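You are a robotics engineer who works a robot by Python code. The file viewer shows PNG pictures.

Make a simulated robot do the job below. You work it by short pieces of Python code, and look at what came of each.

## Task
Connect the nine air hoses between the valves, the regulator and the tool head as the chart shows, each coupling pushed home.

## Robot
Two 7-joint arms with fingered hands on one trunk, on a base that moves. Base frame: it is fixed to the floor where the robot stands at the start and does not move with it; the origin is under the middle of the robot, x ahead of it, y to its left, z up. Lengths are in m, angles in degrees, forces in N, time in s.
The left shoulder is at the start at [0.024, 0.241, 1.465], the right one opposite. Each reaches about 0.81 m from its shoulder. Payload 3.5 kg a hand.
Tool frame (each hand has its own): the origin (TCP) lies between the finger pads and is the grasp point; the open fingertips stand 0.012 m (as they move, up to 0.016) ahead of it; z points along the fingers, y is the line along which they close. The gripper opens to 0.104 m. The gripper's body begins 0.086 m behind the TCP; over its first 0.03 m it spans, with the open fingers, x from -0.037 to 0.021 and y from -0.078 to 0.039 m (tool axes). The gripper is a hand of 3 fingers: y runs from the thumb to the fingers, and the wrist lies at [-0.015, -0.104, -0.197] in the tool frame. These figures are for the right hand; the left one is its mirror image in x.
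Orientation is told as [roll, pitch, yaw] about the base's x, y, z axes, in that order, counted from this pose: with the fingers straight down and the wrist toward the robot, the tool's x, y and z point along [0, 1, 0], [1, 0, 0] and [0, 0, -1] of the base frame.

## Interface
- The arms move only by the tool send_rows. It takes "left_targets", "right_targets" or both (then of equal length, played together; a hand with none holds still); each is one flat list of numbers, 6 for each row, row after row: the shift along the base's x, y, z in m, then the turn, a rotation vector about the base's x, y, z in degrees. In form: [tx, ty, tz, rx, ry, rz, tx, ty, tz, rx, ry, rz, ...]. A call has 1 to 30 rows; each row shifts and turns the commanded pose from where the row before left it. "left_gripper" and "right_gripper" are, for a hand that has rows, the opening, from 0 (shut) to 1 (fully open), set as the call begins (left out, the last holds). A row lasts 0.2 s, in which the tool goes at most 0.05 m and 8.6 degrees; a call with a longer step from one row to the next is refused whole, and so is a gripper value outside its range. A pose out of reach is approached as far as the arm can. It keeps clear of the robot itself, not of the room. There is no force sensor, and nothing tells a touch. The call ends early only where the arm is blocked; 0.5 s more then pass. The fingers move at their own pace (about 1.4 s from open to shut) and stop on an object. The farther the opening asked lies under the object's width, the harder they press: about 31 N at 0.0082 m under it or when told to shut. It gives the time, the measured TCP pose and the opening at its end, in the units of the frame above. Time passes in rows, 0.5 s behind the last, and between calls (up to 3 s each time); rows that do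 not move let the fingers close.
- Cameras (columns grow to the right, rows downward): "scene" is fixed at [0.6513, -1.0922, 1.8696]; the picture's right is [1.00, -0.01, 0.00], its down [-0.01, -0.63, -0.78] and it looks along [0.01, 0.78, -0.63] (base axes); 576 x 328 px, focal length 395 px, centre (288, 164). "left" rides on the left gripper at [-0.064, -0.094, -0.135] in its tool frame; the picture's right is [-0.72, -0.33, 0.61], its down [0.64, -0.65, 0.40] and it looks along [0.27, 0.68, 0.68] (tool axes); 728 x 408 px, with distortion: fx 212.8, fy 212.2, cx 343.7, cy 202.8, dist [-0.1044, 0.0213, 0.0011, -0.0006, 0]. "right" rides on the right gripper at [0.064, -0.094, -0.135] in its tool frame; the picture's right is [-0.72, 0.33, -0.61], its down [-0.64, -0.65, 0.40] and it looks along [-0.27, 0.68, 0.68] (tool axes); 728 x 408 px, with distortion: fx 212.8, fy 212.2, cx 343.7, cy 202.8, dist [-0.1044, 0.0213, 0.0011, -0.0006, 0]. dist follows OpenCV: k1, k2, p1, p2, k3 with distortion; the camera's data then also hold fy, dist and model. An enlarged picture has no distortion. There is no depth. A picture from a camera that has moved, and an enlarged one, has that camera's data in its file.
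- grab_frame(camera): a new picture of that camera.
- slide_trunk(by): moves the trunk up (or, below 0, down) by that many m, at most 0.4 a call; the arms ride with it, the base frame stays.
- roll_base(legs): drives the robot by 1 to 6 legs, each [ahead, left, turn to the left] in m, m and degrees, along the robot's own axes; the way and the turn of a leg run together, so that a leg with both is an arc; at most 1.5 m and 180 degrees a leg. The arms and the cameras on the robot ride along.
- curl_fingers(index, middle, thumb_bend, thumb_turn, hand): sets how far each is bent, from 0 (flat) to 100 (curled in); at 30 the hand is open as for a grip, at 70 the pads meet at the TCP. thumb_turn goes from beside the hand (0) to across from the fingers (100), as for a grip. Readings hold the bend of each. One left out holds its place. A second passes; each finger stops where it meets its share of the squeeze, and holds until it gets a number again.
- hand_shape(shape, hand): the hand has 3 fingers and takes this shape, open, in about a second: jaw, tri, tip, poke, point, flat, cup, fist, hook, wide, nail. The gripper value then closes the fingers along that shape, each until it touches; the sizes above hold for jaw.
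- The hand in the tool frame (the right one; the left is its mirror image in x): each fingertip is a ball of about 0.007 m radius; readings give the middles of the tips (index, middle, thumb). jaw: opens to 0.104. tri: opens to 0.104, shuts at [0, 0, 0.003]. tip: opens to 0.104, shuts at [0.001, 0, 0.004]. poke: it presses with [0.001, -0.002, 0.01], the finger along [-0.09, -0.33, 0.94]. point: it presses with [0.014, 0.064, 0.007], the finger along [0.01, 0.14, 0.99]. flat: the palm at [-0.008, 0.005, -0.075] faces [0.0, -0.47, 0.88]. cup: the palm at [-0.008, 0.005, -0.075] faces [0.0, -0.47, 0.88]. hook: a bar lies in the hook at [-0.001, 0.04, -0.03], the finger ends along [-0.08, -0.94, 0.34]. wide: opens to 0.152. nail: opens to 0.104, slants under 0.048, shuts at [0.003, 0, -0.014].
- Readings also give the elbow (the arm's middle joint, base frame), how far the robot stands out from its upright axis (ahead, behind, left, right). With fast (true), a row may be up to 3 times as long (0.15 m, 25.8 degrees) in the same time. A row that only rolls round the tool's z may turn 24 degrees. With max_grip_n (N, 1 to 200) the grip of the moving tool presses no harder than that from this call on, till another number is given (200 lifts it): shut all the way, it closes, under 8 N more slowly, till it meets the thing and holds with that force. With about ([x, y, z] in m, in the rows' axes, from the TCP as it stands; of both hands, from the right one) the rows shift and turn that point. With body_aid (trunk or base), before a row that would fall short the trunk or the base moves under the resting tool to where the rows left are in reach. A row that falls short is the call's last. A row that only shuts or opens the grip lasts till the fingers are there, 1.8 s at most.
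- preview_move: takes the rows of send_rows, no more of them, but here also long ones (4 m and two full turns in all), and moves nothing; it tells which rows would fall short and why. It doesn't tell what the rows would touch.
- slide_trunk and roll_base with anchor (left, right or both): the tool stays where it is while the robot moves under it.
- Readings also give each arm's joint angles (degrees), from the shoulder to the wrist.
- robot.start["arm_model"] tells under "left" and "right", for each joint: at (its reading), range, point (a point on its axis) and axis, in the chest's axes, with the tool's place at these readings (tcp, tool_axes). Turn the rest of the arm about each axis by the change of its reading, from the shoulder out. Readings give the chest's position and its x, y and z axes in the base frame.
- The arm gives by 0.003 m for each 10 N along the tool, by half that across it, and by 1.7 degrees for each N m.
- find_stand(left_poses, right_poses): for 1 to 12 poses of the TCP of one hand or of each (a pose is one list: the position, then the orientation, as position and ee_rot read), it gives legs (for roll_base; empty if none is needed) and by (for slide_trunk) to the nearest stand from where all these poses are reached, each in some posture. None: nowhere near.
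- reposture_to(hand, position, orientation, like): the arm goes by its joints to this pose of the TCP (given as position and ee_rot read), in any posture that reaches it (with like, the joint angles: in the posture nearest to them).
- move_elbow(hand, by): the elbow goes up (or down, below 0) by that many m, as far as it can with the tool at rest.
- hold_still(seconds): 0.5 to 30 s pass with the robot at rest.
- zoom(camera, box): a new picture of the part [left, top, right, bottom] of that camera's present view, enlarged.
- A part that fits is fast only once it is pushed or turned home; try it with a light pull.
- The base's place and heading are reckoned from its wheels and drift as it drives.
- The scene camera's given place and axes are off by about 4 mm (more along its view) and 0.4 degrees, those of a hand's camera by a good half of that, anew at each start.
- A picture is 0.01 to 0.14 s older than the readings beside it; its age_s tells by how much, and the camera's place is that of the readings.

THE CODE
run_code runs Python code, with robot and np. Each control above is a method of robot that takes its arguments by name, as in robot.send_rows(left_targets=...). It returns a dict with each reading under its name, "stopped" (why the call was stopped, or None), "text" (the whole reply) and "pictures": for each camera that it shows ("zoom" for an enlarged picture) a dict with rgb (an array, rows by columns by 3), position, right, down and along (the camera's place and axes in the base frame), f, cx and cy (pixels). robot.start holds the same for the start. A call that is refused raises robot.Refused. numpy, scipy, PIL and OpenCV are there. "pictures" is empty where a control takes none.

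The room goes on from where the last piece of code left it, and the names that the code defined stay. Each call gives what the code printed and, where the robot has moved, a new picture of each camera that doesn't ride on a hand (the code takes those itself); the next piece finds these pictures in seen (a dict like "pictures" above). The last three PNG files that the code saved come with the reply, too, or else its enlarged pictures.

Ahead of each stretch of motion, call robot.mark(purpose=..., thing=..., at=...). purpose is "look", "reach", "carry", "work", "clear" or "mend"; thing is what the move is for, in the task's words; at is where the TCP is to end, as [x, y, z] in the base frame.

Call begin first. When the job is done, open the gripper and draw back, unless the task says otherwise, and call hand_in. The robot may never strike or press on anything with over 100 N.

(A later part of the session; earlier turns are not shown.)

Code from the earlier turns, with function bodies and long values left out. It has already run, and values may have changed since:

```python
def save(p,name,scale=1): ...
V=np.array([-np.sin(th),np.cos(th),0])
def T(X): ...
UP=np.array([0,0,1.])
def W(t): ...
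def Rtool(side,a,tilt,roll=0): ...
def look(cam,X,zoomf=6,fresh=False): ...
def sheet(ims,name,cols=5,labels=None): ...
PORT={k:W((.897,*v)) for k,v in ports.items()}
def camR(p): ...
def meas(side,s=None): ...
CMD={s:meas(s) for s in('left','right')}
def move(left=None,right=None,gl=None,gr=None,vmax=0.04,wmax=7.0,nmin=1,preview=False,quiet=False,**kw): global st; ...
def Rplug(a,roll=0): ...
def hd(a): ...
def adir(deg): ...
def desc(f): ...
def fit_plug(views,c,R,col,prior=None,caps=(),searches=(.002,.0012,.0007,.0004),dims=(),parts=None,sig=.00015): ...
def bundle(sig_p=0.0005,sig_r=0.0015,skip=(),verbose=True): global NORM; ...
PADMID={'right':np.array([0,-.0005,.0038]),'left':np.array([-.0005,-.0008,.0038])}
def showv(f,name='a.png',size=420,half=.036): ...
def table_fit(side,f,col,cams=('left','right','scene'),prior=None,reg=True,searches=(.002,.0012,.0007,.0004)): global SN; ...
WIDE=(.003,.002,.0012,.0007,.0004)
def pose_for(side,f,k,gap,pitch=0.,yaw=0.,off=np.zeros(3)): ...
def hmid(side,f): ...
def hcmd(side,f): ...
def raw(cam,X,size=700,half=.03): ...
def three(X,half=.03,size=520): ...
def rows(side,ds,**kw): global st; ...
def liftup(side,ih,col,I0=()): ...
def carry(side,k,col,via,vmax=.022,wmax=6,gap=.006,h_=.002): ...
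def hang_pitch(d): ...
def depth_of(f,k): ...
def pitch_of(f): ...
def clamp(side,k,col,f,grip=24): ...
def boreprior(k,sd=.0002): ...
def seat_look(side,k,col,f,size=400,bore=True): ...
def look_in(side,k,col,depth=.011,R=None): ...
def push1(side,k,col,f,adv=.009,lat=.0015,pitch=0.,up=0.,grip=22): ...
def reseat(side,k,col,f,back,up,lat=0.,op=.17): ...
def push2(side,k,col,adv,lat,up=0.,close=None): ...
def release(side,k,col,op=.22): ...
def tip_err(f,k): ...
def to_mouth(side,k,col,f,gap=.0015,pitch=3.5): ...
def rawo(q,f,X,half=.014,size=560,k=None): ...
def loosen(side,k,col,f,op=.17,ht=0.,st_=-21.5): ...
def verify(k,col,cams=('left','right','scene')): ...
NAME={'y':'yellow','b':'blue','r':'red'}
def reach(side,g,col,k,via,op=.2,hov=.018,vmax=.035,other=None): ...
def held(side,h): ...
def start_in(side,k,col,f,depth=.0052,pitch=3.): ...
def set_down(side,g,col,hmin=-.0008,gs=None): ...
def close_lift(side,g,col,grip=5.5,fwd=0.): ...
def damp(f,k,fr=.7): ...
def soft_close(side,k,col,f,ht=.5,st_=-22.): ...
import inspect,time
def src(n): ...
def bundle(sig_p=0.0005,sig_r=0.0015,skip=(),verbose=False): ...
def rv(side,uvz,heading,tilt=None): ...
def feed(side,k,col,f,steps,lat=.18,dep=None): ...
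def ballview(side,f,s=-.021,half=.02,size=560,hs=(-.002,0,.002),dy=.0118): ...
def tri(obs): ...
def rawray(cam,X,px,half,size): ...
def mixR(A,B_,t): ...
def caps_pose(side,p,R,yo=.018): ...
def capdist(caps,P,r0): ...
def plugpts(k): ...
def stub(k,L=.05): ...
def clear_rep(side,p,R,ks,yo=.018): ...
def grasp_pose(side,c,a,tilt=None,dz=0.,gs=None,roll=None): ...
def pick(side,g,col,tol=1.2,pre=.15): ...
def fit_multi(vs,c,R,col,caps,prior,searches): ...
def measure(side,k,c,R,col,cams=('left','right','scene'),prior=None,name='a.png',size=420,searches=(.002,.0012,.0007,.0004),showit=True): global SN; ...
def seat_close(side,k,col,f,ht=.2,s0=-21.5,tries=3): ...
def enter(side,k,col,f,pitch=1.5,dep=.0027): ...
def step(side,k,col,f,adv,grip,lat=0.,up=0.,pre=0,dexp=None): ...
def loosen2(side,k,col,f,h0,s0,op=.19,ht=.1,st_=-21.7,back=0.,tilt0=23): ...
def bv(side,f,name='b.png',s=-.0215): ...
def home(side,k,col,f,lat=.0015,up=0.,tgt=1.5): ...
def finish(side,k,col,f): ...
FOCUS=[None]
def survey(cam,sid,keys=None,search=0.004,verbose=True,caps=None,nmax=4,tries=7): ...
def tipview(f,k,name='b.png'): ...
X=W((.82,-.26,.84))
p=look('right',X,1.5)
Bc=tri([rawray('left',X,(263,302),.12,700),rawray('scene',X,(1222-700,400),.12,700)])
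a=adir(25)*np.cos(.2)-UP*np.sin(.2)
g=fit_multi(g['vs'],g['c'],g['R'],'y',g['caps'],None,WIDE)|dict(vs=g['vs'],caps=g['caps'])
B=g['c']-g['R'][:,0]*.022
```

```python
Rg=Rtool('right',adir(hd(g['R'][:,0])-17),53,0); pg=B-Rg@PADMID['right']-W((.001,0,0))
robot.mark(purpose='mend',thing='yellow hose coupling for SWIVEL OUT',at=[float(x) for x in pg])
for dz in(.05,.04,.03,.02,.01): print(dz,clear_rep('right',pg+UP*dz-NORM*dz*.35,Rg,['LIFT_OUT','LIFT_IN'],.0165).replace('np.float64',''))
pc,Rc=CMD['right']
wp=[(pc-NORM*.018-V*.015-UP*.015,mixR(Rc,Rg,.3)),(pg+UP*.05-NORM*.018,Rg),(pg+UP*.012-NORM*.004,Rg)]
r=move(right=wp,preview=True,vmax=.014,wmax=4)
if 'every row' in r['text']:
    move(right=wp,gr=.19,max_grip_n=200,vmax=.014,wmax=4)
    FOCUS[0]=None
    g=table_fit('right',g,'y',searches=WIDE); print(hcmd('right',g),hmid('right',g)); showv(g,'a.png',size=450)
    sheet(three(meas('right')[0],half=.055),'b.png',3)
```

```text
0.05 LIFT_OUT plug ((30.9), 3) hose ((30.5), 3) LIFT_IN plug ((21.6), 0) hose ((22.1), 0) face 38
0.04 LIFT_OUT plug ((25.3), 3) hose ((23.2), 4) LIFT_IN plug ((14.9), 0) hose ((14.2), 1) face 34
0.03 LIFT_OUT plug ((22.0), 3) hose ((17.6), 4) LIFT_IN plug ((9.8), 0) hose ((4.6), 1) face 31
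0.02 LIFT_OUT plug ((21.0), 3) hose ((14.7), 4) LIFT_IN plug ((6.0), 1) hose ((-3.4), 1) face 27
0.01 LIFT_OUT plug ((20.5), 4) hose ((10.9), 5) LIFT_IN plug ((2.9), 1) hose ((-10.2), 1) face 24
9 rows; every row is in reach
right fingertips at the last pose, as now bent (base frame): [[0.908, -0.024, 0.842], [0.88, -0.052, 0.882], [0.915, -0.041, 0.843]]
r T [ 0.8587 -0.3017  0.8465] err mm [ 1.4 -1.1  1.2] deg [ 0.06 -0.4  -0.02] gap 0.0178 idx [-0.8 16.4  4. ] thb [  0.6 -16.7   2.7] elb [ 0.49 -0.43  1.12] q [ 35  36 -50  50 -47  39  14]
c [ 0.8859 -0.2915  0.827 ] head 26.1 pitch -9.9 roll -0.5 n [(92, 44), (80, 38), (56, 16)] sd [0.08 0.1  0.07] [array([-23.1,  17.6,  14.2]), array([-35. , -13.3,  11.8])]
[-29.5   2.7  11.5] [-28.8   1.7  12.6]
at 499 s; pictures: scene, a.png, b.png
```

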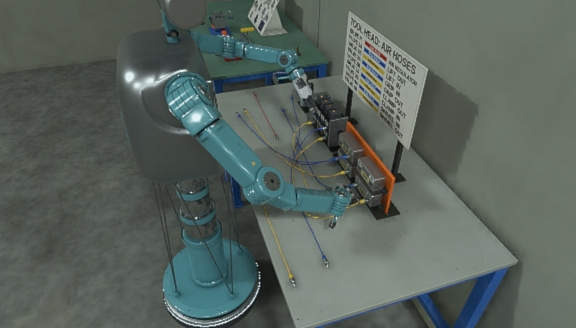

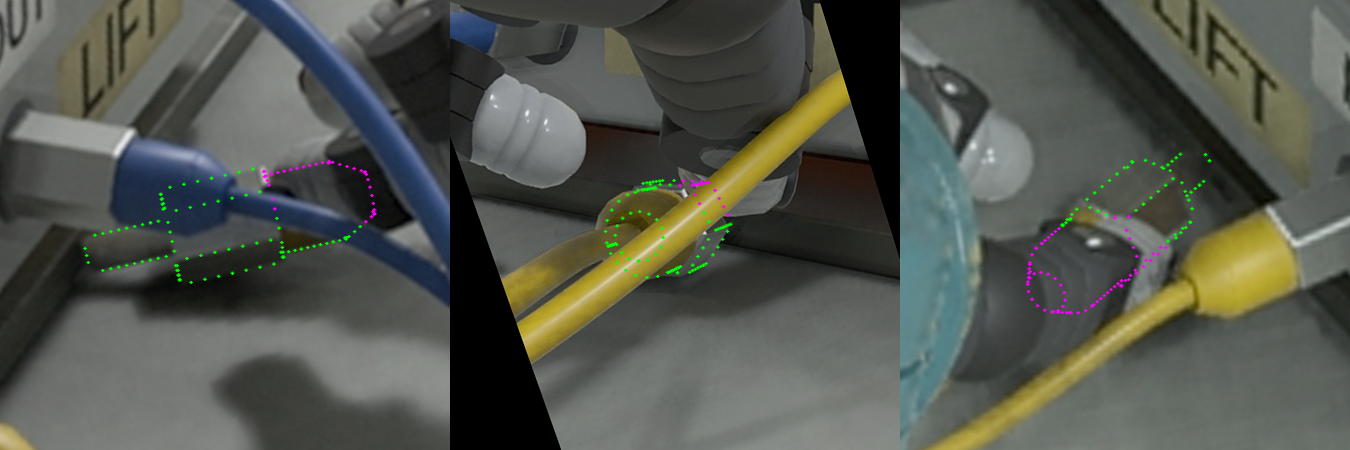

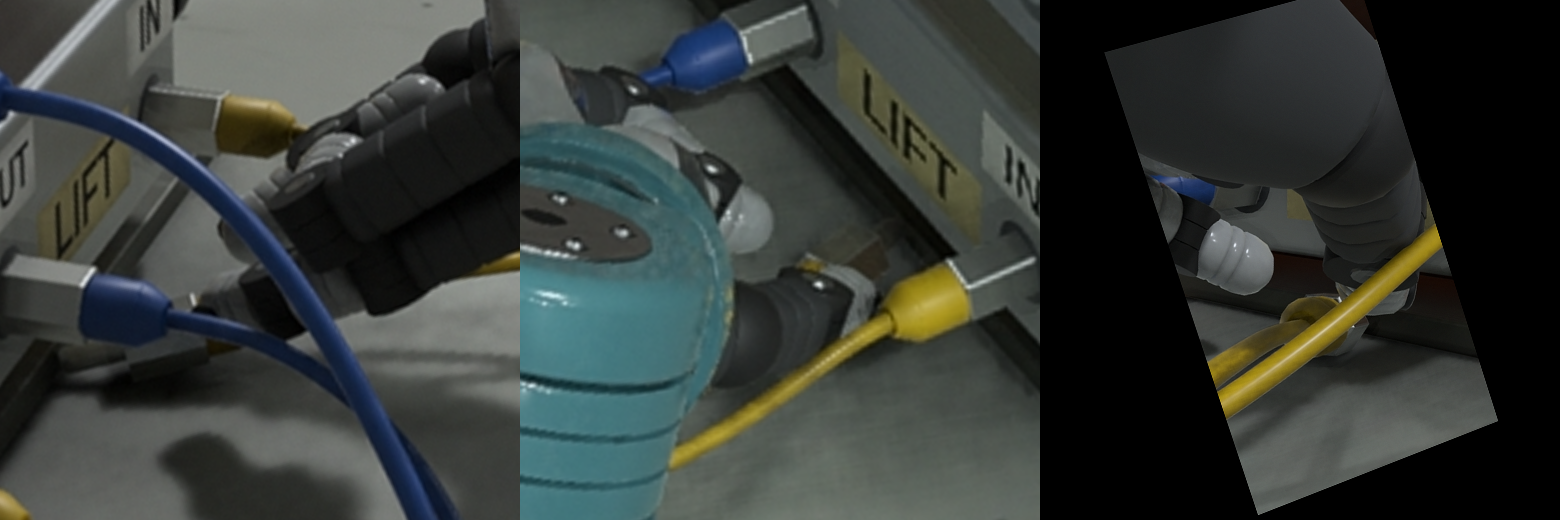

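```python
Rp=Rplug(g['R'][:,0]); a=(hmid('right',g)+hcmd('right',g))/2
d=Rp@(np.array([-22.3,0,.2])-a)/1000; print(T(d))
rows('right',[d*.55,d*.45])
g=table_fit('right',g,'y',searches=WIDE); print(hcmd('right',g),hmid('right',g)); showv(g,'a.png',size=450); _=bv('right',g,s=-.022)
```

```text
[ 0.0052  0.0001 -0.0128]
r T [ 0.8641 -0.299   0.8352] err mm [1.6 1.6 2.7] deg [-0.06 -0.31 -0.12] gap 0.0191 idx [-0.8 16.4  4. ] thb [  0.6 -18.4   3.5] elb [ 0.5  -0.41  1.12] q [ 36  32 -49  43 -46  42  10]
c [ 0.8858 -0.29    0.826 ] head 30.9 pitch -7.7 roll 3.1 n [(82, 26), (72, 26), (70, 43)] sd [0.09 0.1  0.07] [array([-14.3,  17.4,   5.6]), array([-28.8, -14.2,   2.9])]
[-23.4   1.    1.4] [-21.3   2.    4.2]
dy 17.3
at 500 s; pictures: scene, a.png, b.png
```

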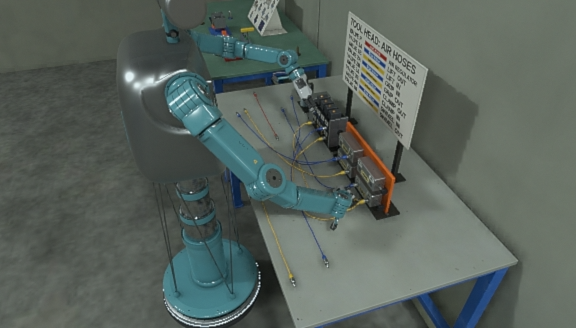

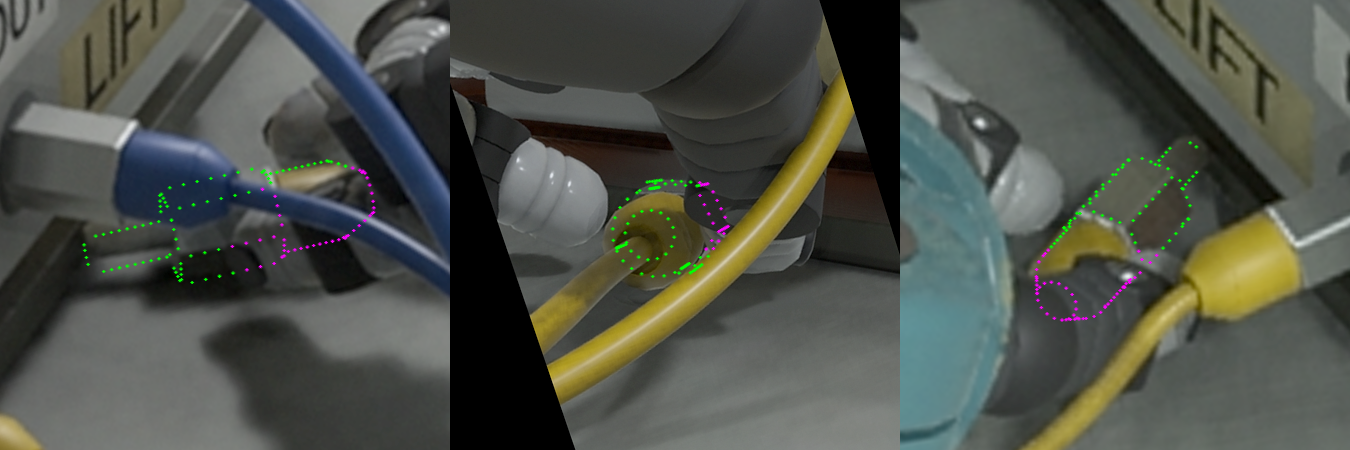

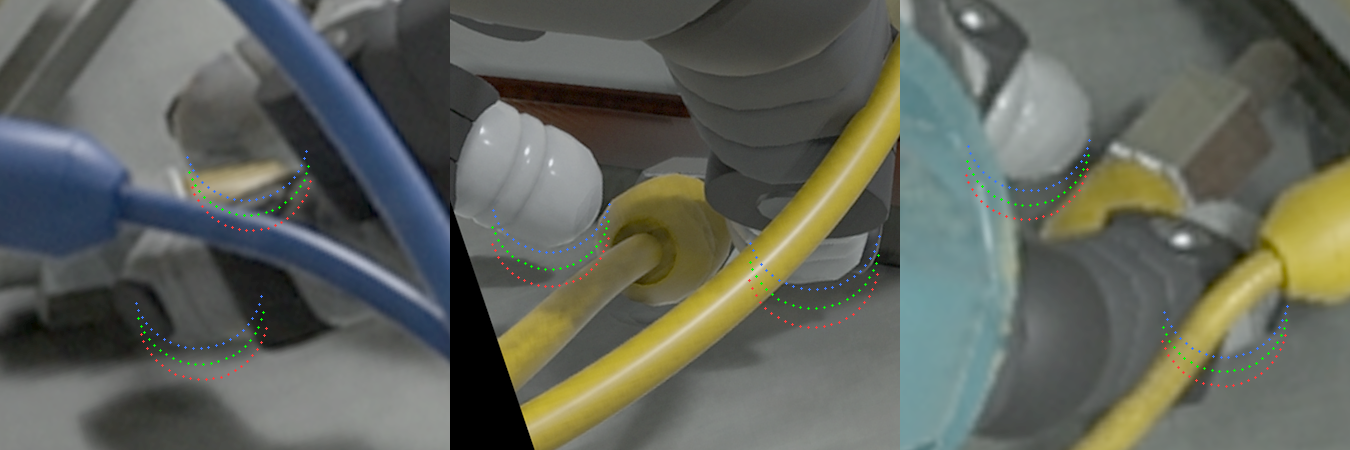

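```python
Rp=Rplug(g['R'][:,0])
rows('right',[Rp@np.array([-.0008,-.001,-.0026])],right_gripper=.165)
rows('right',[np.zeros(3)]*4,right_gripper=0.,max_grip_n=5.5)
rows('right',[UP*z-NORM*z*.5+V*z*.1 for z in(.001,.0015,.0025,.004,.005)])
h=table_fit('right',dict(c=g['c']+UP*.014-NORM*.007,R=g['R']),'y',searches=WIDE); h=fit_multi(h['vs'],h['c'],h['R'],'y',h['caps'],None,WIDE)|dict(vs=h['vs'],caps=h['caps']); print(desc(h),hcmd('right',h),hmid('right',h),held('right',h)); showv(h,'a.png',size=450); _=bv('right',h,s=-.022)
```

```text
r T [ 0.8648 -0.301   0.8306] err mm [2.7 1.  0.6] deg [-0.17 -0.23 -0.12] gap 0.0175 idx [ 0.2 14.9  3.8] thb [ -1.2 -15.9   2.2] elb [ 0.5  -0.41  1.12] q [ 36  32 -48  41 -46  42   9]
r T [ 0.8643 -0.3014  0.8306] err mm [2.3 0.6 0.6] deg [-0.17 -0.23 -0.12] gap 0.0105 idx [ 1.4 12.   4.5] thb [  0.  -13.4   3.8] elb [ 0.5  -0.41  1.12] q [ 36  32 -48  41 -46  42   9]
r T [ 0.8549 -0.3008  0.8434] err mm [-0.1 -0.2 -0.6] deg [-0.17 -0.23 -0.12] gap 0.0105 idx [ 1.5 11.2  4.2] thb [  0.  -13.4   3.8] elb [ 0.49 -0.43  1.12] q [ 34  36 -50  51 -47  38  14]
c [ 0.8787 -0.296   0.8382] head 13.4 pitch -2.6 roll -5.0 n [(80, 31), (55, 20), (72, 40)] sd [0.1  0.11 0.09] [array([-20.9,  11.9,   1. ]), array([-22.7, -12.7,   2.5])]
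tips apart 24.6
c [ 0.8784 -0.2965  0.8387] head 12.1 pitch -1.1 roll -9.3 n [(78, 19), (57, 33), (72, 49)] sd [0.09 0.12 0.09] [-20.8  -0.1   2.9] [-21.    0.1   2.5] True
dy 12.3
at 503 s; pictures: scene, a.png, b.png
```

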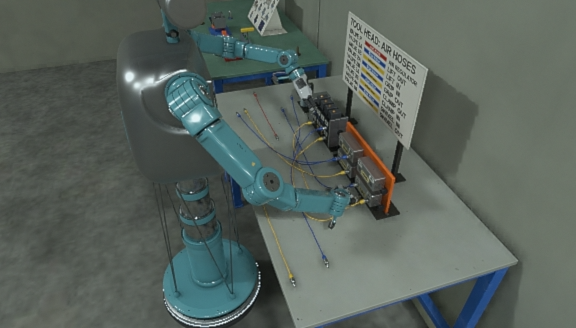

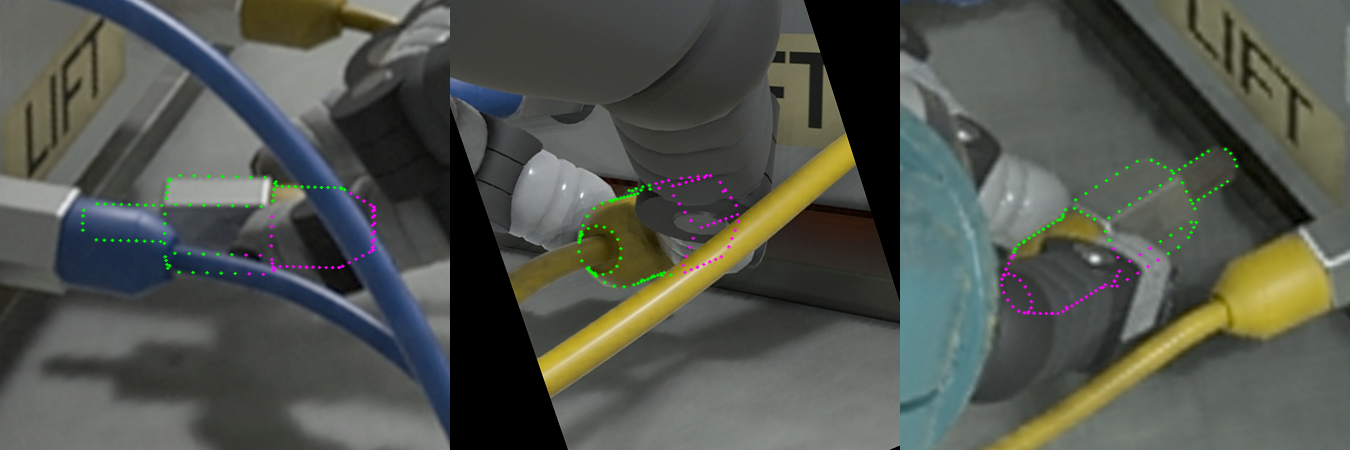

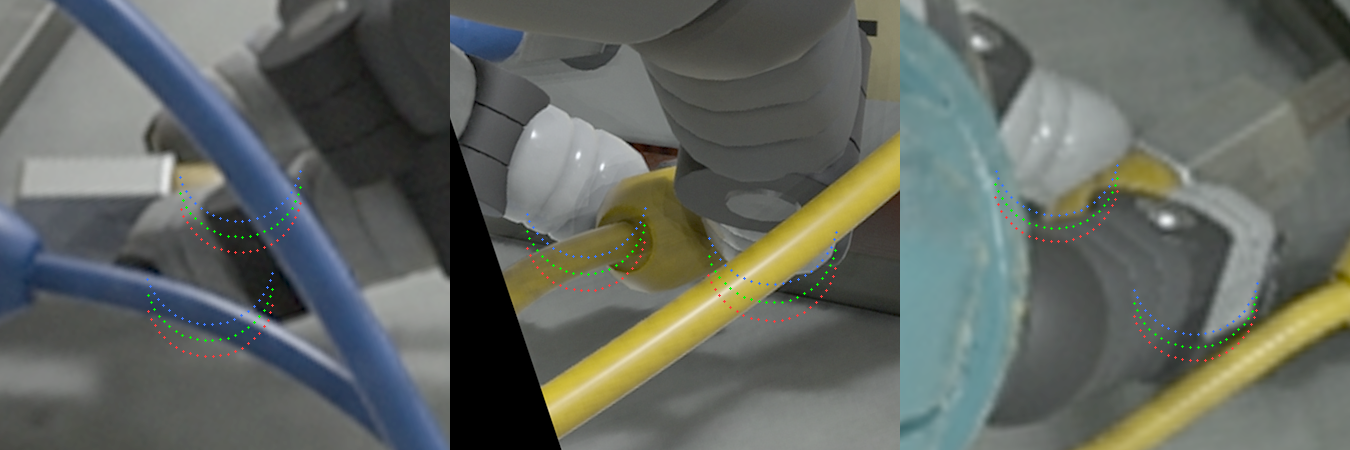

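```python
pc,Rc=CMD['right']; Rn=Rtool('right',adir(2),52,1)
X0=pc+Rc@PADMID['right']; X1=W((.828,-.292,0)); X1[2]=.8268
move(right=[(X0-NORM*.015+UP*.002-Rc@PADMID['right'],mixR(Rc,Rn,.5)),(X1+UP*.008-Rn@PADMID['right'],Rn),(X1-Rn@PADMID['right'],Rn)],vmax=.007,wmax=3)
g=table_fit('right',dict(c=X1+adir(4)*.021,R=Rplug(adir(4))),'y',searches=WIDE); print(hcmd('right',g),hmid('right',g)); im1=bv('right',g,name=None,s=-.022)
rows('right',[UP*z for z in(.0008,.0008,.001,.0016,.0028,.004,.005)])
h=table_fit('right',dict(c=g['c']+UP*.015,R=g['R']),'y',searches=WIDE); print(hcmd('right',h),hmid('right',h),held('right',h)); showv(h,'a.png',size=450); sheet(im1+bv('right',h,name=None,s=-.022),'b.png',3)
```

```text
r T [ 0.8259 -0.2913  0.831 ] err mm [0.9 0.3 1.9] deg [ 0.11 -0.2   0.1 ] gap 0.0106 idx [ 1.5 11.2  4.2] thb [ -1.4 -12.7   2.9] elb [ 0.45 -0.45  1.11] q [ 27  40 -50  63 -46  27  18]
c [ 0.8493 -0.2889  0.8276] head 6.9 pitch 1.9 roll -4.1 n [(75, 34), (55, 30), (75, 54)] sd [0.08 0.09 0.06] [array([-19.9,  11.4,   0.1]), array([-21.1, -12.6,   2.8])]
[-21.6  -0.8   0.3] [-20.2  -0.4   1.4]
dy 11.9
r T [ 0.8265 -0.2916  0.8451] err mm [ 1.6  0.1 -0. ] deg [0.  0.  0.1] gap 0.0105 idx [ 0.9 12.   3.6] thb [  0.3 -11.5   3.6] elb [ 0.45 -0.46  1.12] q [ 28  42 -52  68 -47  24  22]
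c [ 0.849  -0.2912  0.8414] head 2.4 pitch 1.0 roll -0.8 n [(69, 21), (48, 30), (76, 46)] sd [0.12 0.11 0.07] [array([-20.2,  13.1,   0.8]), array([-19.9, -10.4,   0.9])]
tips apart 23.5
[-21.   -0.2   2.1] [-19.5   0.6   1.2] True
dy 11.8
at 507 s; pictures: scene, a.png, b.png
```

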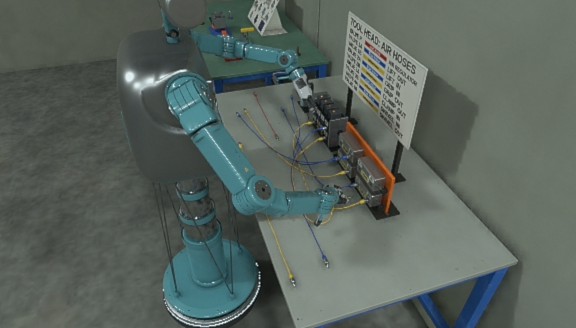

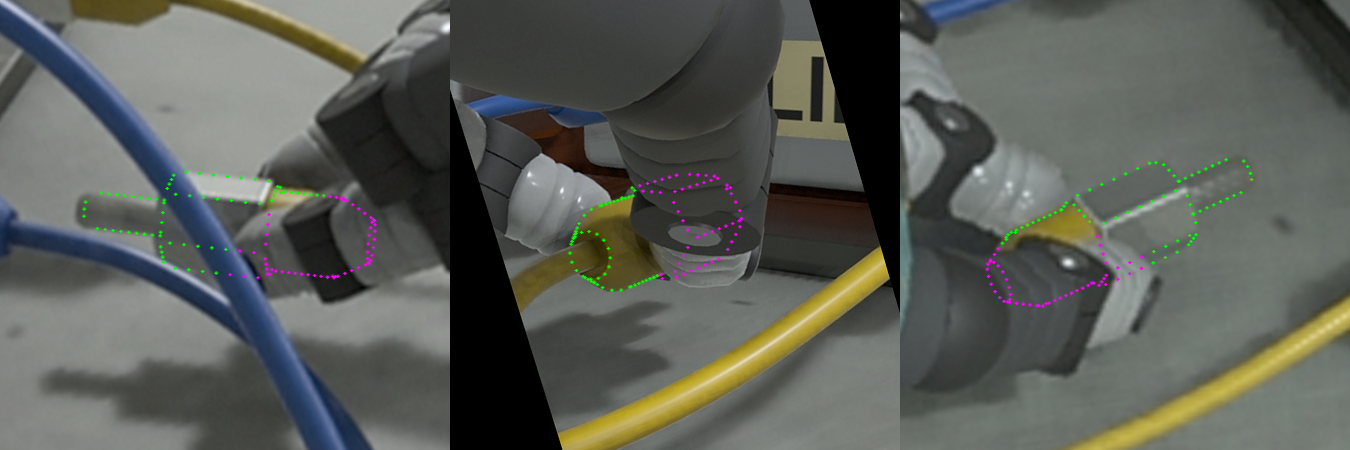

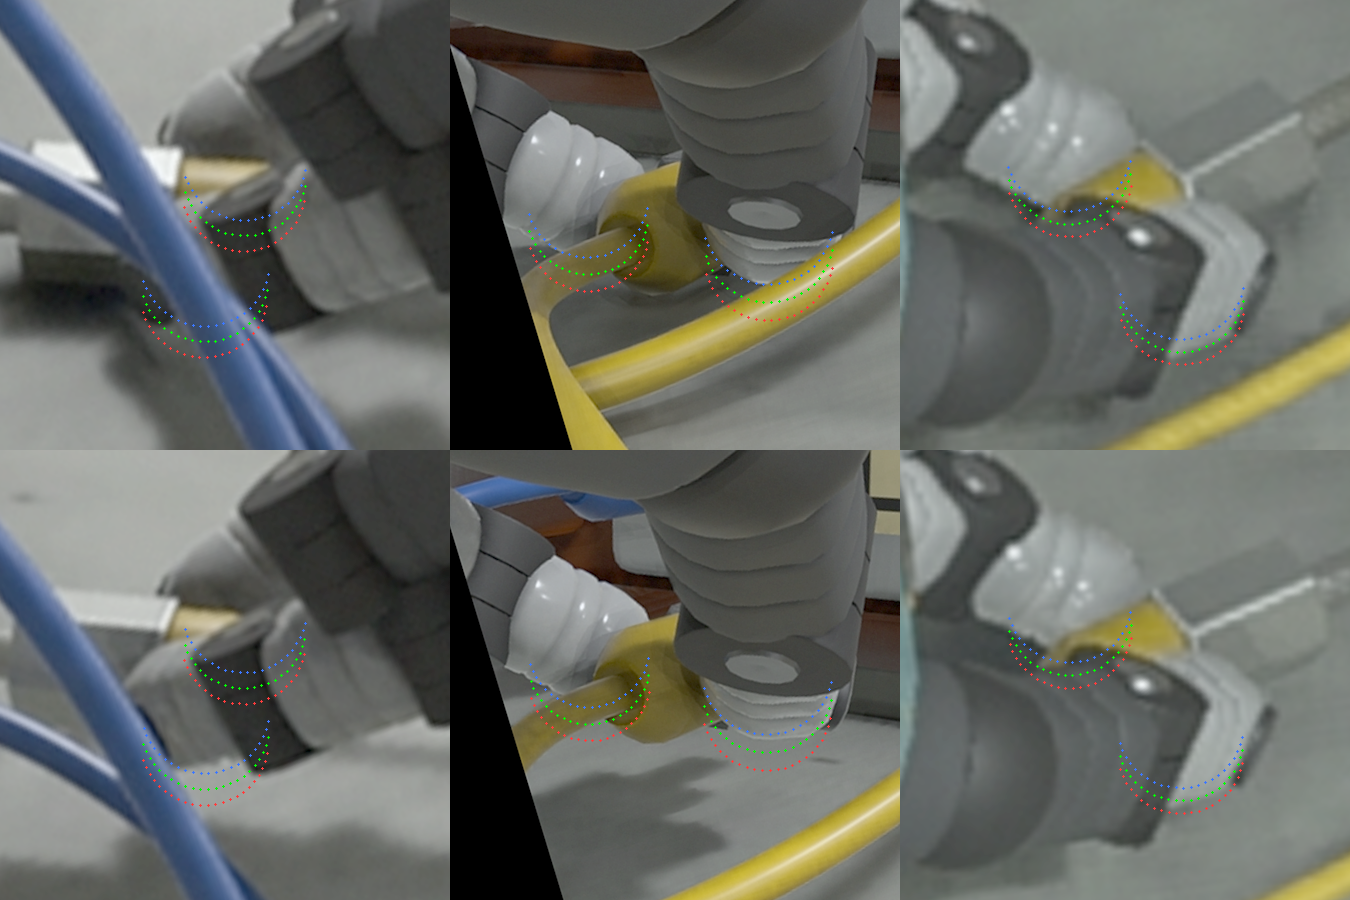

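```python
pc,Rc=CMD['right']
rows('right',[-UP*z for z in(.006,.005,.003,.0012)])
rows('right',[np.zeros(3),-NORM*.002,-NORM*.002],right_gripper=.17,max_grip_n=200)
g=table_fit('right',dict(c=h['c']-UP*.0138,R=h['R']),'y',searches=WIDE); print(hcmd('right',g),hmid('right',g)); showv(g,'a.png',size=450); _=bv('right',g,s=-.024)
```

```text
r T [ 0.825  -0.293   0.8301] err mm [-0.  -1.3  0.2] deg [0.  0.  0.1] gap 0.0106 idx [ 1.5 10.7  4. ] thb [ -0.2 -13.2   3.3] elb [ 0.45 -0.45  1.11] q [ 27  40 -50  63 -46  27  18]
r T [ 0.8224 -0.2916  0.8302] err mm [ 1.4 -0.   0.3] deg [0.1 0.  0.2] gap 0.0166 idx [ 1.5 14.7  4.8] thb [ -0.7 -16.5   3.5] elb [ 0.45 -0.45  1.11] q [ 26  40 -50  64 -46  26  18]
c [ 0.8449 -0.2897  0.8309] head 15.5 pitch 8.3 roll -11.9 n [(83, 17), (55, 7), (80, 13)] sd [0.12 0.13 0.11] [array([-17. ,  17.8,  -1.7]), array([-23.5, -12.7,   1.2])]
[-21.    3.1  -0. ] [-20.1   2.9   0.3]
dy 15.8
at 509 s; pictures: scene, a.png, b.png
```

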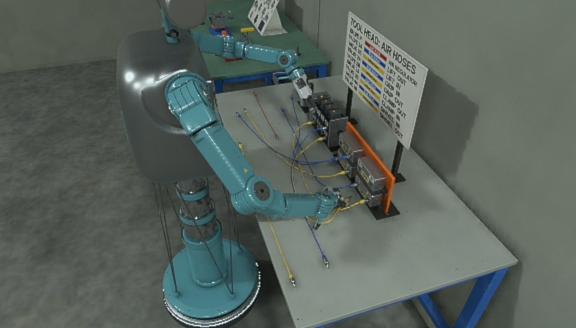

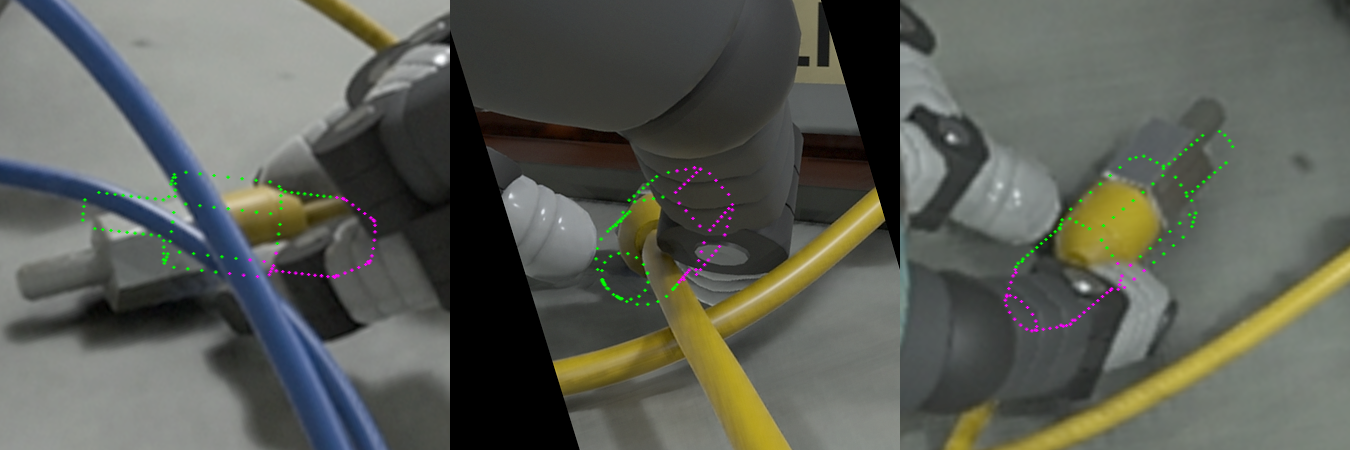

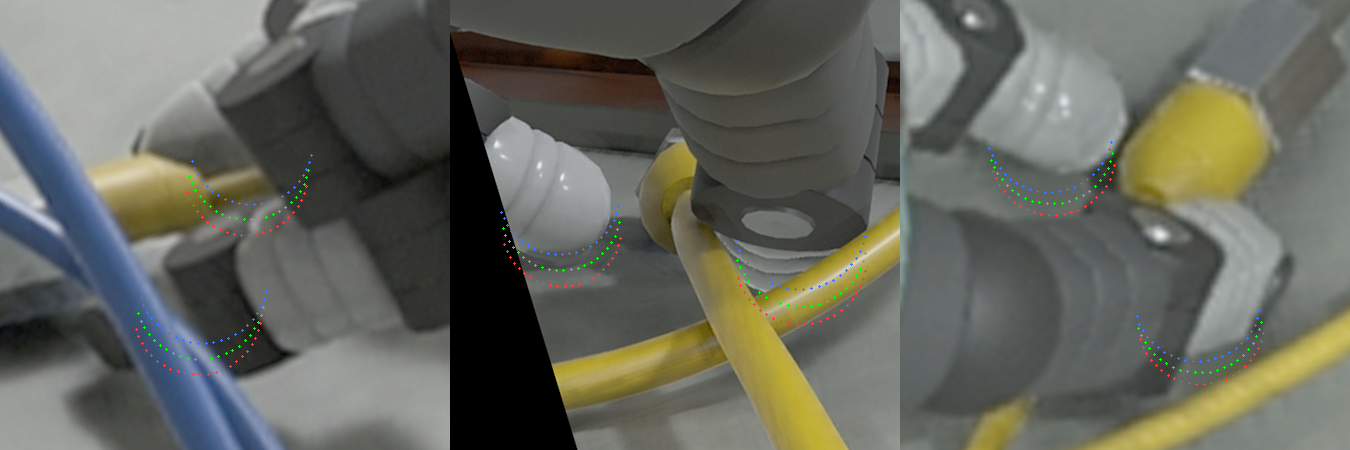

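```python
X=g['c']-g['R'][:,0]*.008
def ovray(q,f,px,half=.036,size=450):
    X=f['c']-f['R'][:,0]*.008; return X
Xc=W((.85,-.287,.83))
ims=[raw(c,Xc,half=.04,size=600) for c in('left','scene')]; sheet(ims,'b.png',2)
best=None
for hh in(22,30,38):
    a=adir(hh)*np.cos(.2)-UP*np.sin(.2)
    for du in(.0,.004):
        ff=fit_plug(g['vs'],W((.856+du,-.281,.8275)),Rplug(a),'y',caps=g['caps'],searches=WIDE)
        if best is None or sum(b for a_,b in ff['n'])>sum(b for a_,b in best['n']): best=ff
g=fit_multi(g['vs'],best['c'],best['R'],'y',g['caps'],None,WIDE)|dict(vs=g['vs'],caps=g['caps']); print(desc(g),hcmd('right',g),hmid('right',g)); showv(g,'a.png',size=450)
B=g['c']-g['R'][:,0]*.024; print(T(B))
```

```text
c [ 0.8527 -0.2795  0.8272] head 33.0 pitch -5.9 roll -2.7 n [(114, 49), (58, 24), (108, 65)] sd [0.06 0.07 0.06] [-30.9   4.9  -2.4] [-30.3   4.5  -2. ]
[ 0.8327 -0.2925  0.8296]
at 509 s; pictures: b.png, a.png
```

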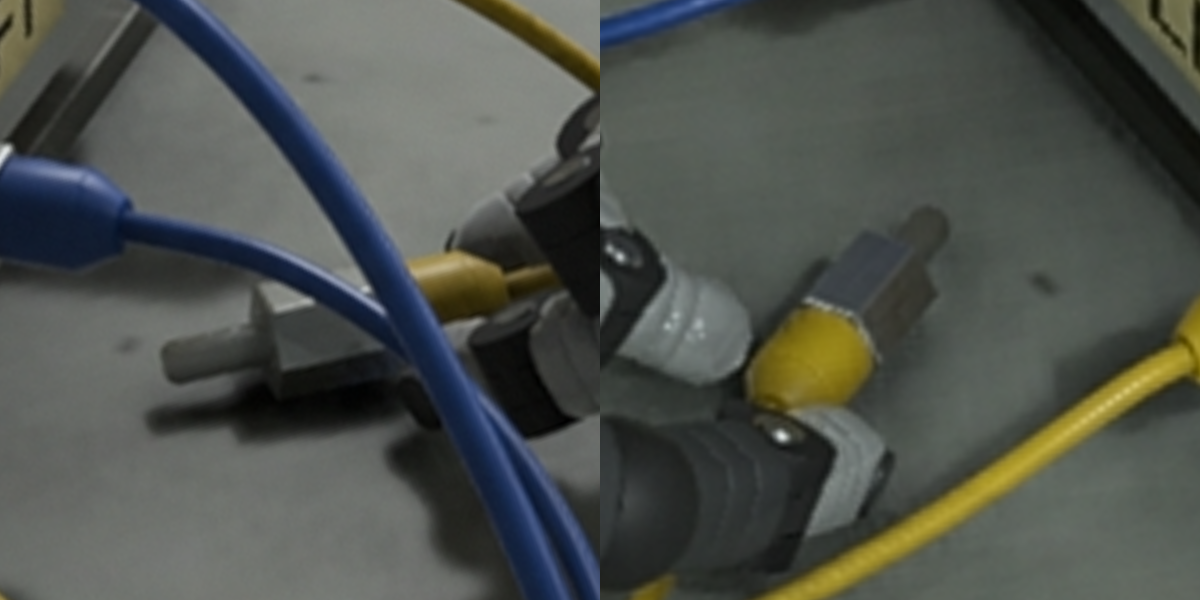

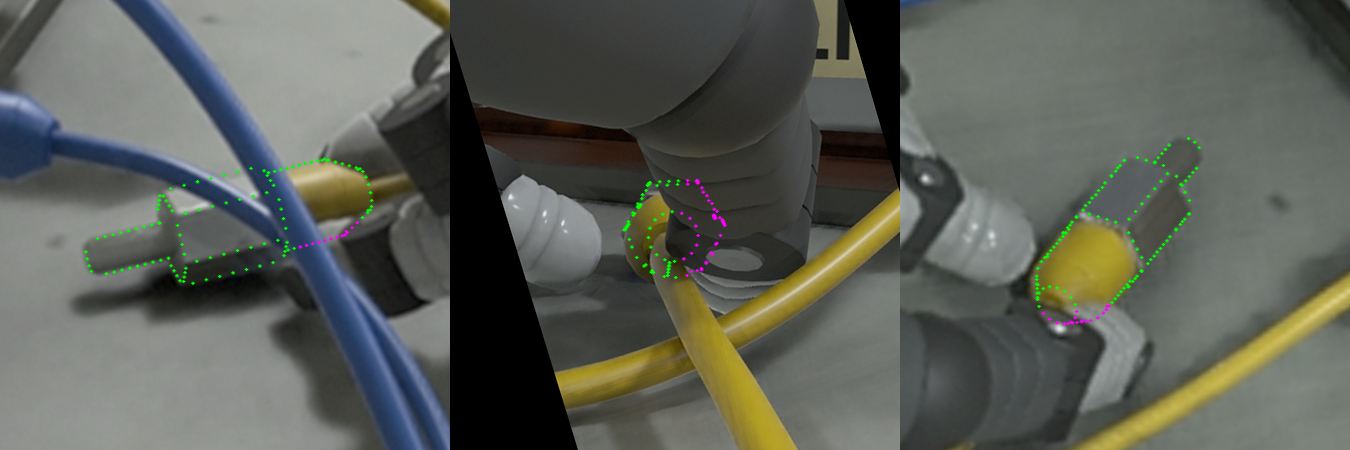

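```python
pc,Rc=CMD['right']; Rn=Rtool('right',adir(27),50,0)
a=(hmid('right',g)+hcmd('right',g))/2
X1=pc+Rc@PADMID['right']+Rplug(g['R'][:,0])@(np.array([-24.3,0,-.8])-a)/1000
print(T(X1),clear_rep('right',X1-Rn@PADMID['right'],Rn,['LIFT_OUT','LIFT_IN'],.0165).replace('np.float64',''))
move(right=[(X1-Rn@PADMID['right'],Rn)],gr=.19,vmax=.004,wmax=4.5)
g=table_fit('right',g,'y',searches=WIDE); g=fit_multi(g['vs'],g['c'],g['R'],'y',g['caps'],None,WIDE)|dict(vs=g['vs'],caps=g['caps']); print(desc(g),hcmd('right',g),hmid('right',g)); showv(g,'a.png',size=450); _=bv('right',g,s=-.024)
```

```text
[ 0.8319 -0.2924  0.8283] LIFT_OUT plug ((44.3), 3) hose ((16.3), 8) LIFT_IN plug ((23.9), 1) hose ((-13.3), 1) face 48
r T [ 0.8298 -0.2941  0.8303] err mm [ 0.7 -0.8 -0.5] deg [ 0.27 -0.09 -0.  ] gap 0.0195 idx [ 0.5 16.1  3.9] thb [  0.  -18.2   3.1] elb [ 0.54 -0.39  1.14] q [ 46  27 -54  21 -49  68  -1]
c [ 0.8524 -0.2797  0.8271] head 32.9 pitch -3.6 roll -0.9 n [(105, 48), (64, 27), (7, 0)] sd [0.12 0.16 0.11] [array([-22.3,  16.3,  -1.8]), array([-26.1, -17.8,  -1.3])]
c [ 0.8525 -0.2796  0.8271] head 33.0 pitch -3.6 roll -0.9 n [(106, 45), (64, 29), (7, 0)] sd [0.12 0.16 0.11] [-24.4   0.2   0. ] [-23.8  -0.2  -1.5]
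dy 17.2
at 511 s; pictures: scene, a.png, b.png
```

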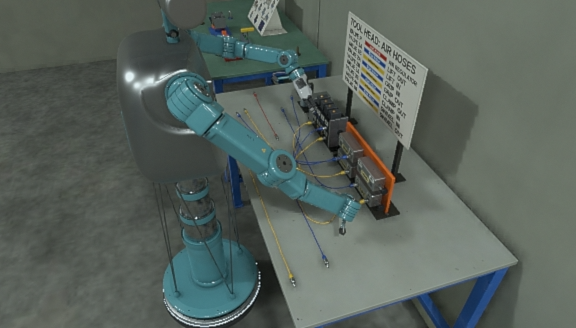

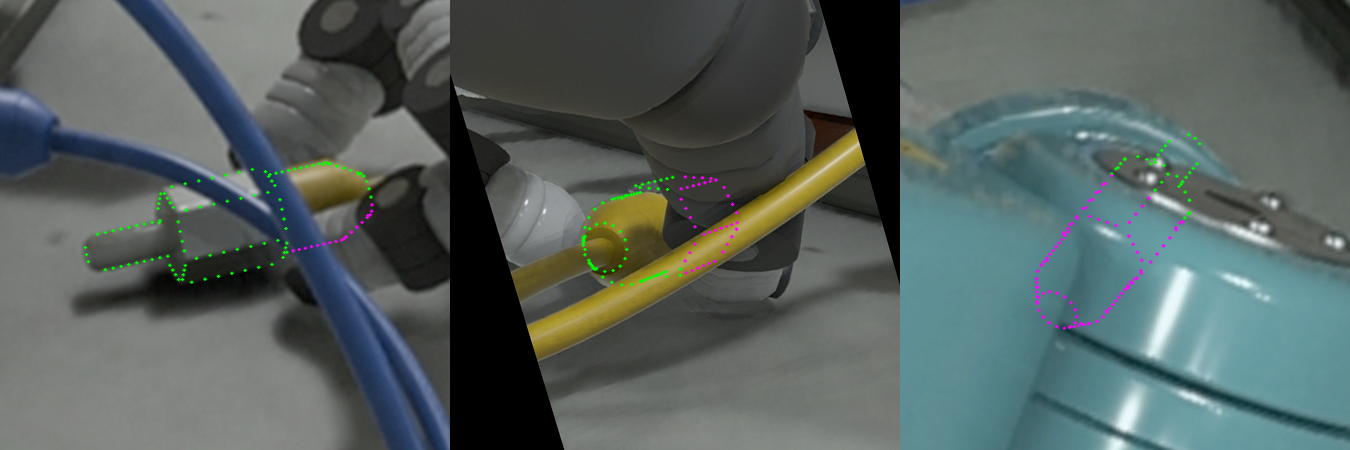

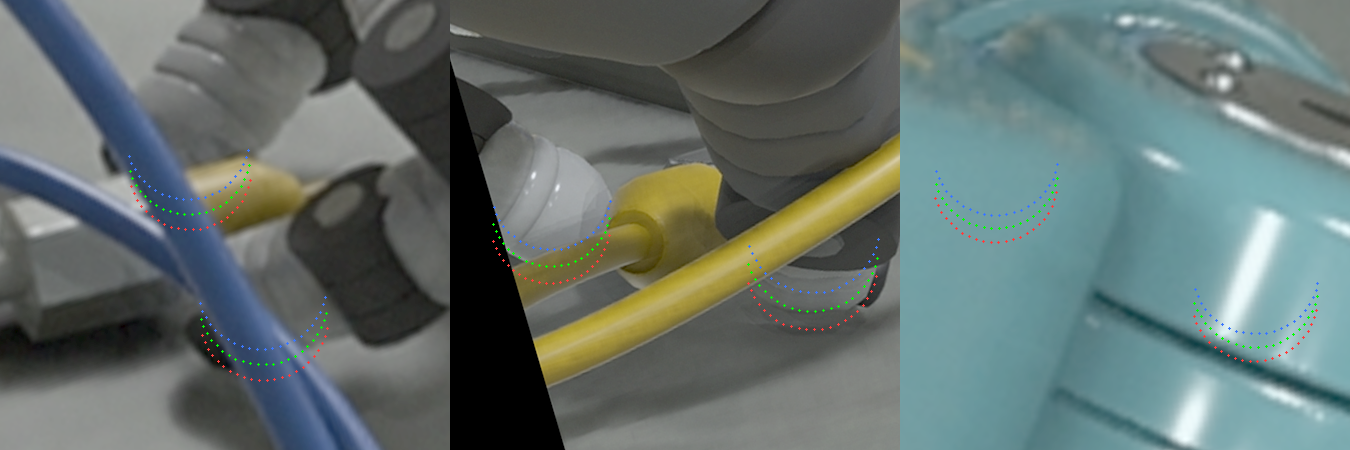

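```python
rows('right',[np.zeros(3)]*4,right_gripper=0.,max_grip_n=5.5)
rows('right',[UP*z+V*z*.15 for z in(.001,.0015,.0025,.004,.005)])
h=table_fit('right',dict(c=g['c']+UP*.014,R=g['R']),'y',cams=('left','right'),searches=WIDE); h=fit_multi(h['vs'],h['c'],h['R'],'y',h['caps'],None,WIDE)|dict(vs=h['vs'],caps=h['caps']); print(desc(h),hcmd('right',h),hmid('right',h),held('right',h)); showv(h,'a.png',size=450); _=bv('right',h,s=-.024)
```

```text
r T [ 0.8302 -0.2938  0.8302] err mm [ 1.1 -0.5 -0.6] deg [ 0.13 -0.04 -0.1 ] gap 0.009 idx [ 0.  11.4  3.5] thb [ -0.2 -14.    3.1] elb [ 0.54 -0.39  1.14] q [ 46  27 -54  21 -49  67   0]
r T [ 0.8311 -0.2917  0.8458] err mm [ 2.  -0.5  1. ] deg [ 0.09  0.05 -0.2 ] gap 0.0087 idx [ 0.  11.4  3.5] thb [  0.2 -12.7   2.6] elb [ 0.52 -0.41  1.14] q [ 43  32 -54  34 -49  63   6]
c [ 0.8539 -0.28    0.8416] head 30.8 pitch -3.1 roll -11.8 n [(96, 29), (41, 19)] sd [0.19 0.24 0.17] [array([-22.2,  12.9,   0.8]), array([-24.7, -11.1,   1. ])]
tips apart 24.1
c [ 0.8534 -0.2797  0.8419] head 32.0 pitch -2.4 roll -10.8 n [(93, 30), (42, 24)] sd [0.18 0.22 0.17] [-24.    2.1  -0.3] [-22.5   0.9   0.5] True
dy 12.1
at 514 s; pictures: scene, a.png, b.png
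```

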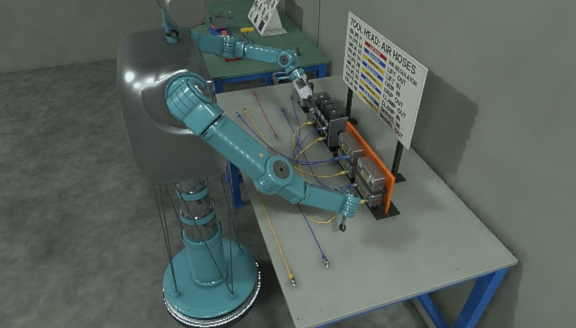

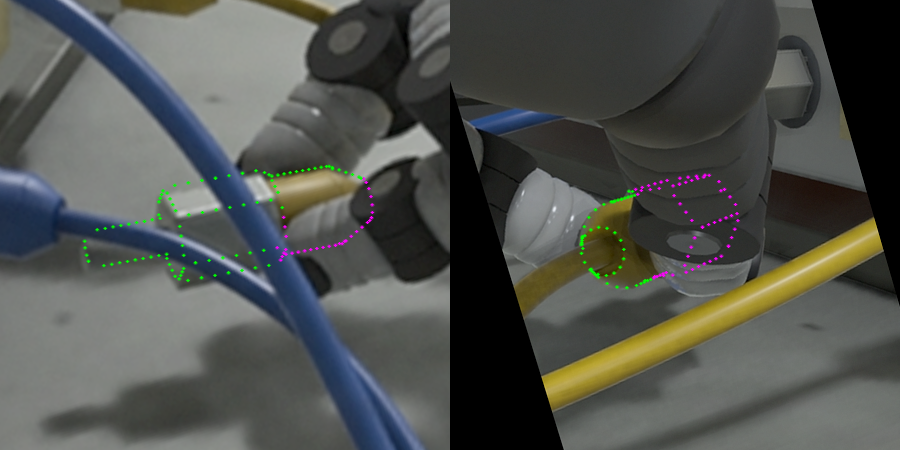

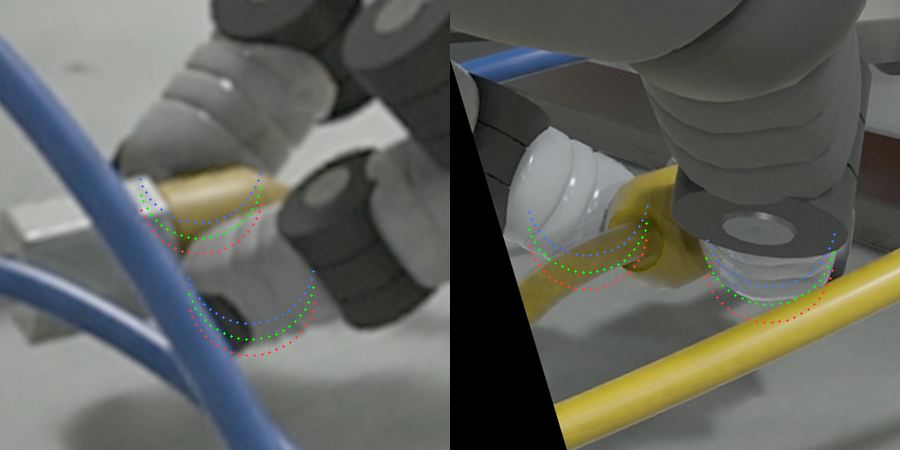

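```python
t0=time.time(); k='SWIVEL_OUT'; FOCUS[0]=k
t1,pred=pose_for('right',h,k,.007,pitch=1.5); pc,Rc=CMD['right']
wp=[(pc+UP*.02-NORM*.003,mixR(Rc,t1[1],.1)),(pc+UP*.055-NORM*.003+V*.012,mixR(Rc,t1[1],.5)),(t1[0]-NORM*.012-UP*.006,mixR(Rc,t1[1],.95)),t1]
robot.mark(purpose='carry',thing='yellow hose coupling to SWIVEL OUT',at=[float(x) for x in t1[0]])
r=move(right=wp,preview=True,vmax=.009,wmax=3.2)
if 'every row' in r['text']:
    move(right=wp,vmax=.009,wmax=3.2)
    f=seat_look('right',k,'y',dict(c=pred[0],R=pred[1]),bore=False); print(held('right',None),time.time()-t0); _=bv('right',f,s=-.024)
```

```text
13 rows; every row is in reach
right fingertips at the last pose, as now bent (base frame): [[0.884, 0.026, 0.934], [0.846, 0.002, 0.976], [0.889, 0.002, 0.936]]
r T [ 0.8493 -0.2471  0.9374] err mm [ 2.1 -0.  -0.4] deg [ 0.12 -0.01 -0.19] gap 0.0066 idx [ 1.  11.1  5.7] thb [  0.2 -12.7   2.6] elb [ 0.52 -0.49  1.23] q [  68   51 -106   91  -51  -12   61]
SWIVEL_OUT: tip gap 5.8 lateral 1.96 up -0.63 (sd 0.14 0.09) yaw -1.3 pitch 2.8 n [(64, 37), (44, 23), (82, 61)]
[-22.1  -0.4   0.7] [-25.   -0.8   1.2]
nail offset (x,z) -1.0 -0.4 score 456 -> pad s -21.7 h 1.0
tips apart 24.0
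True 51.48535108566284
dy 11.9
at 517 s; pictures: scene, a.png, b.png
```

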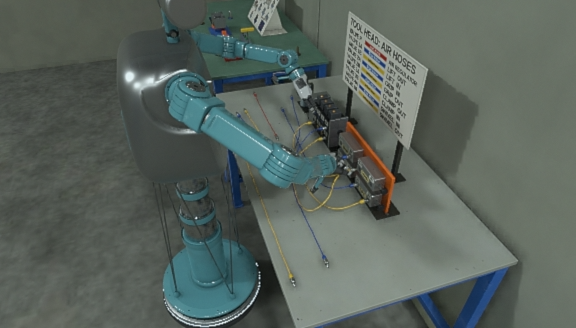

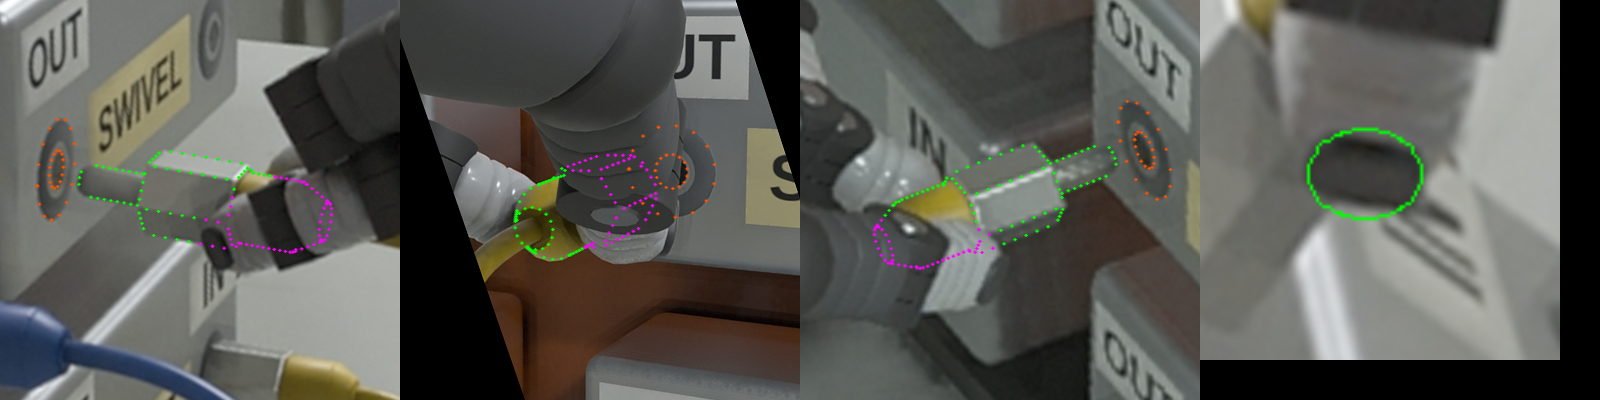

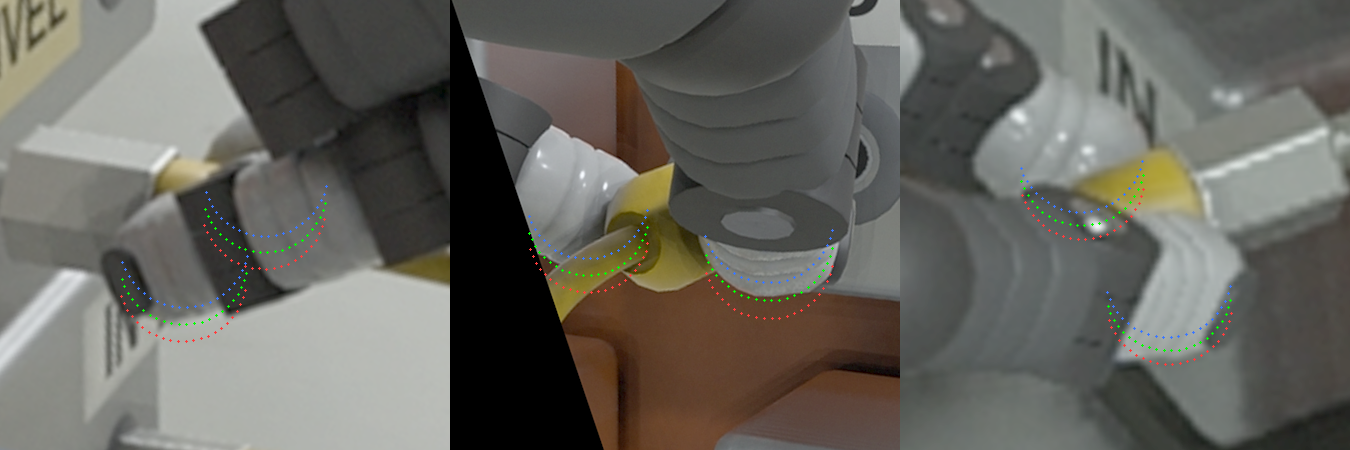

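```python
def mouth(side,k,col,f,gap=.001,pitch=1.,grip=10,rotf=.6):
    # turn only by part of the measured angle error (it is noisy), shift by the tip error
    a=f['R'][:,0]; p_=pitch_of(f); y_=((hd(a)-hd(NORM)+180)%360-180)
    t1,pred=pose_for(side,f,k,gap,pitch=p_+(pitch-p_)*.9,yaw=y_*(1-rotf),off=UP*.0001)
    robot.mark(purpose='work',thing=NAME[col]+' hose coupling into '+k.replace('_',' '),at=[float(x) for x in t1[0]+NORM*.015])
    move(**{side:[t1],'g'+side[0]:0},vmax=.003,wmax=2.5,max_grip_n=grip)
    f=seat_look(side,k,col,dict(c=pred[0],R=pred[1]),bore=False)
    X=PORT[k]-NORM*.004; sheet([np.clip(255*(rawo(q,f,X,half=.013,size=450,k=k)/255.)**.75,0,255).astype(np.uint8) for q in f['vs']]+bv(side,f,name=None,s=-.023),'b.png',3)
    return f
t0=time.time()
f=mouth('right',k,'y',f); print(held('right',None),time.time()-t0)
```

```text
r T [ 0.8528 -0.2503  0.9403] err mm [ 0.8 -0.6  0.6] deg [ 0.22 -0.32 -0.07] gap 0.0073 idx [ 1.  11.1  5.7] thb [  1.1 -12.4   2.2] elb [ 0.52 -0.49  1.23] q [  67   51 -104   90  -52   -8   62]
SWIVEL_OUT: tip gap 1.3 lateral -1.61 up -0.04 (sd 0.14 0.09) yaw -1.2 pitch 1.5 n [(64, 32), (37, 22), (81, 62)]
[-23.5   0.2   1.7] [-24.7   0.3   1.6]
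nail offset (x,z) -0.6 1.0 score 467 -> pad s -22.1 h 1.4
dy 11.8
tips apart 23.8
True 43.535263538360596
at 518 s; pictures: scene, a.png, b.png
```

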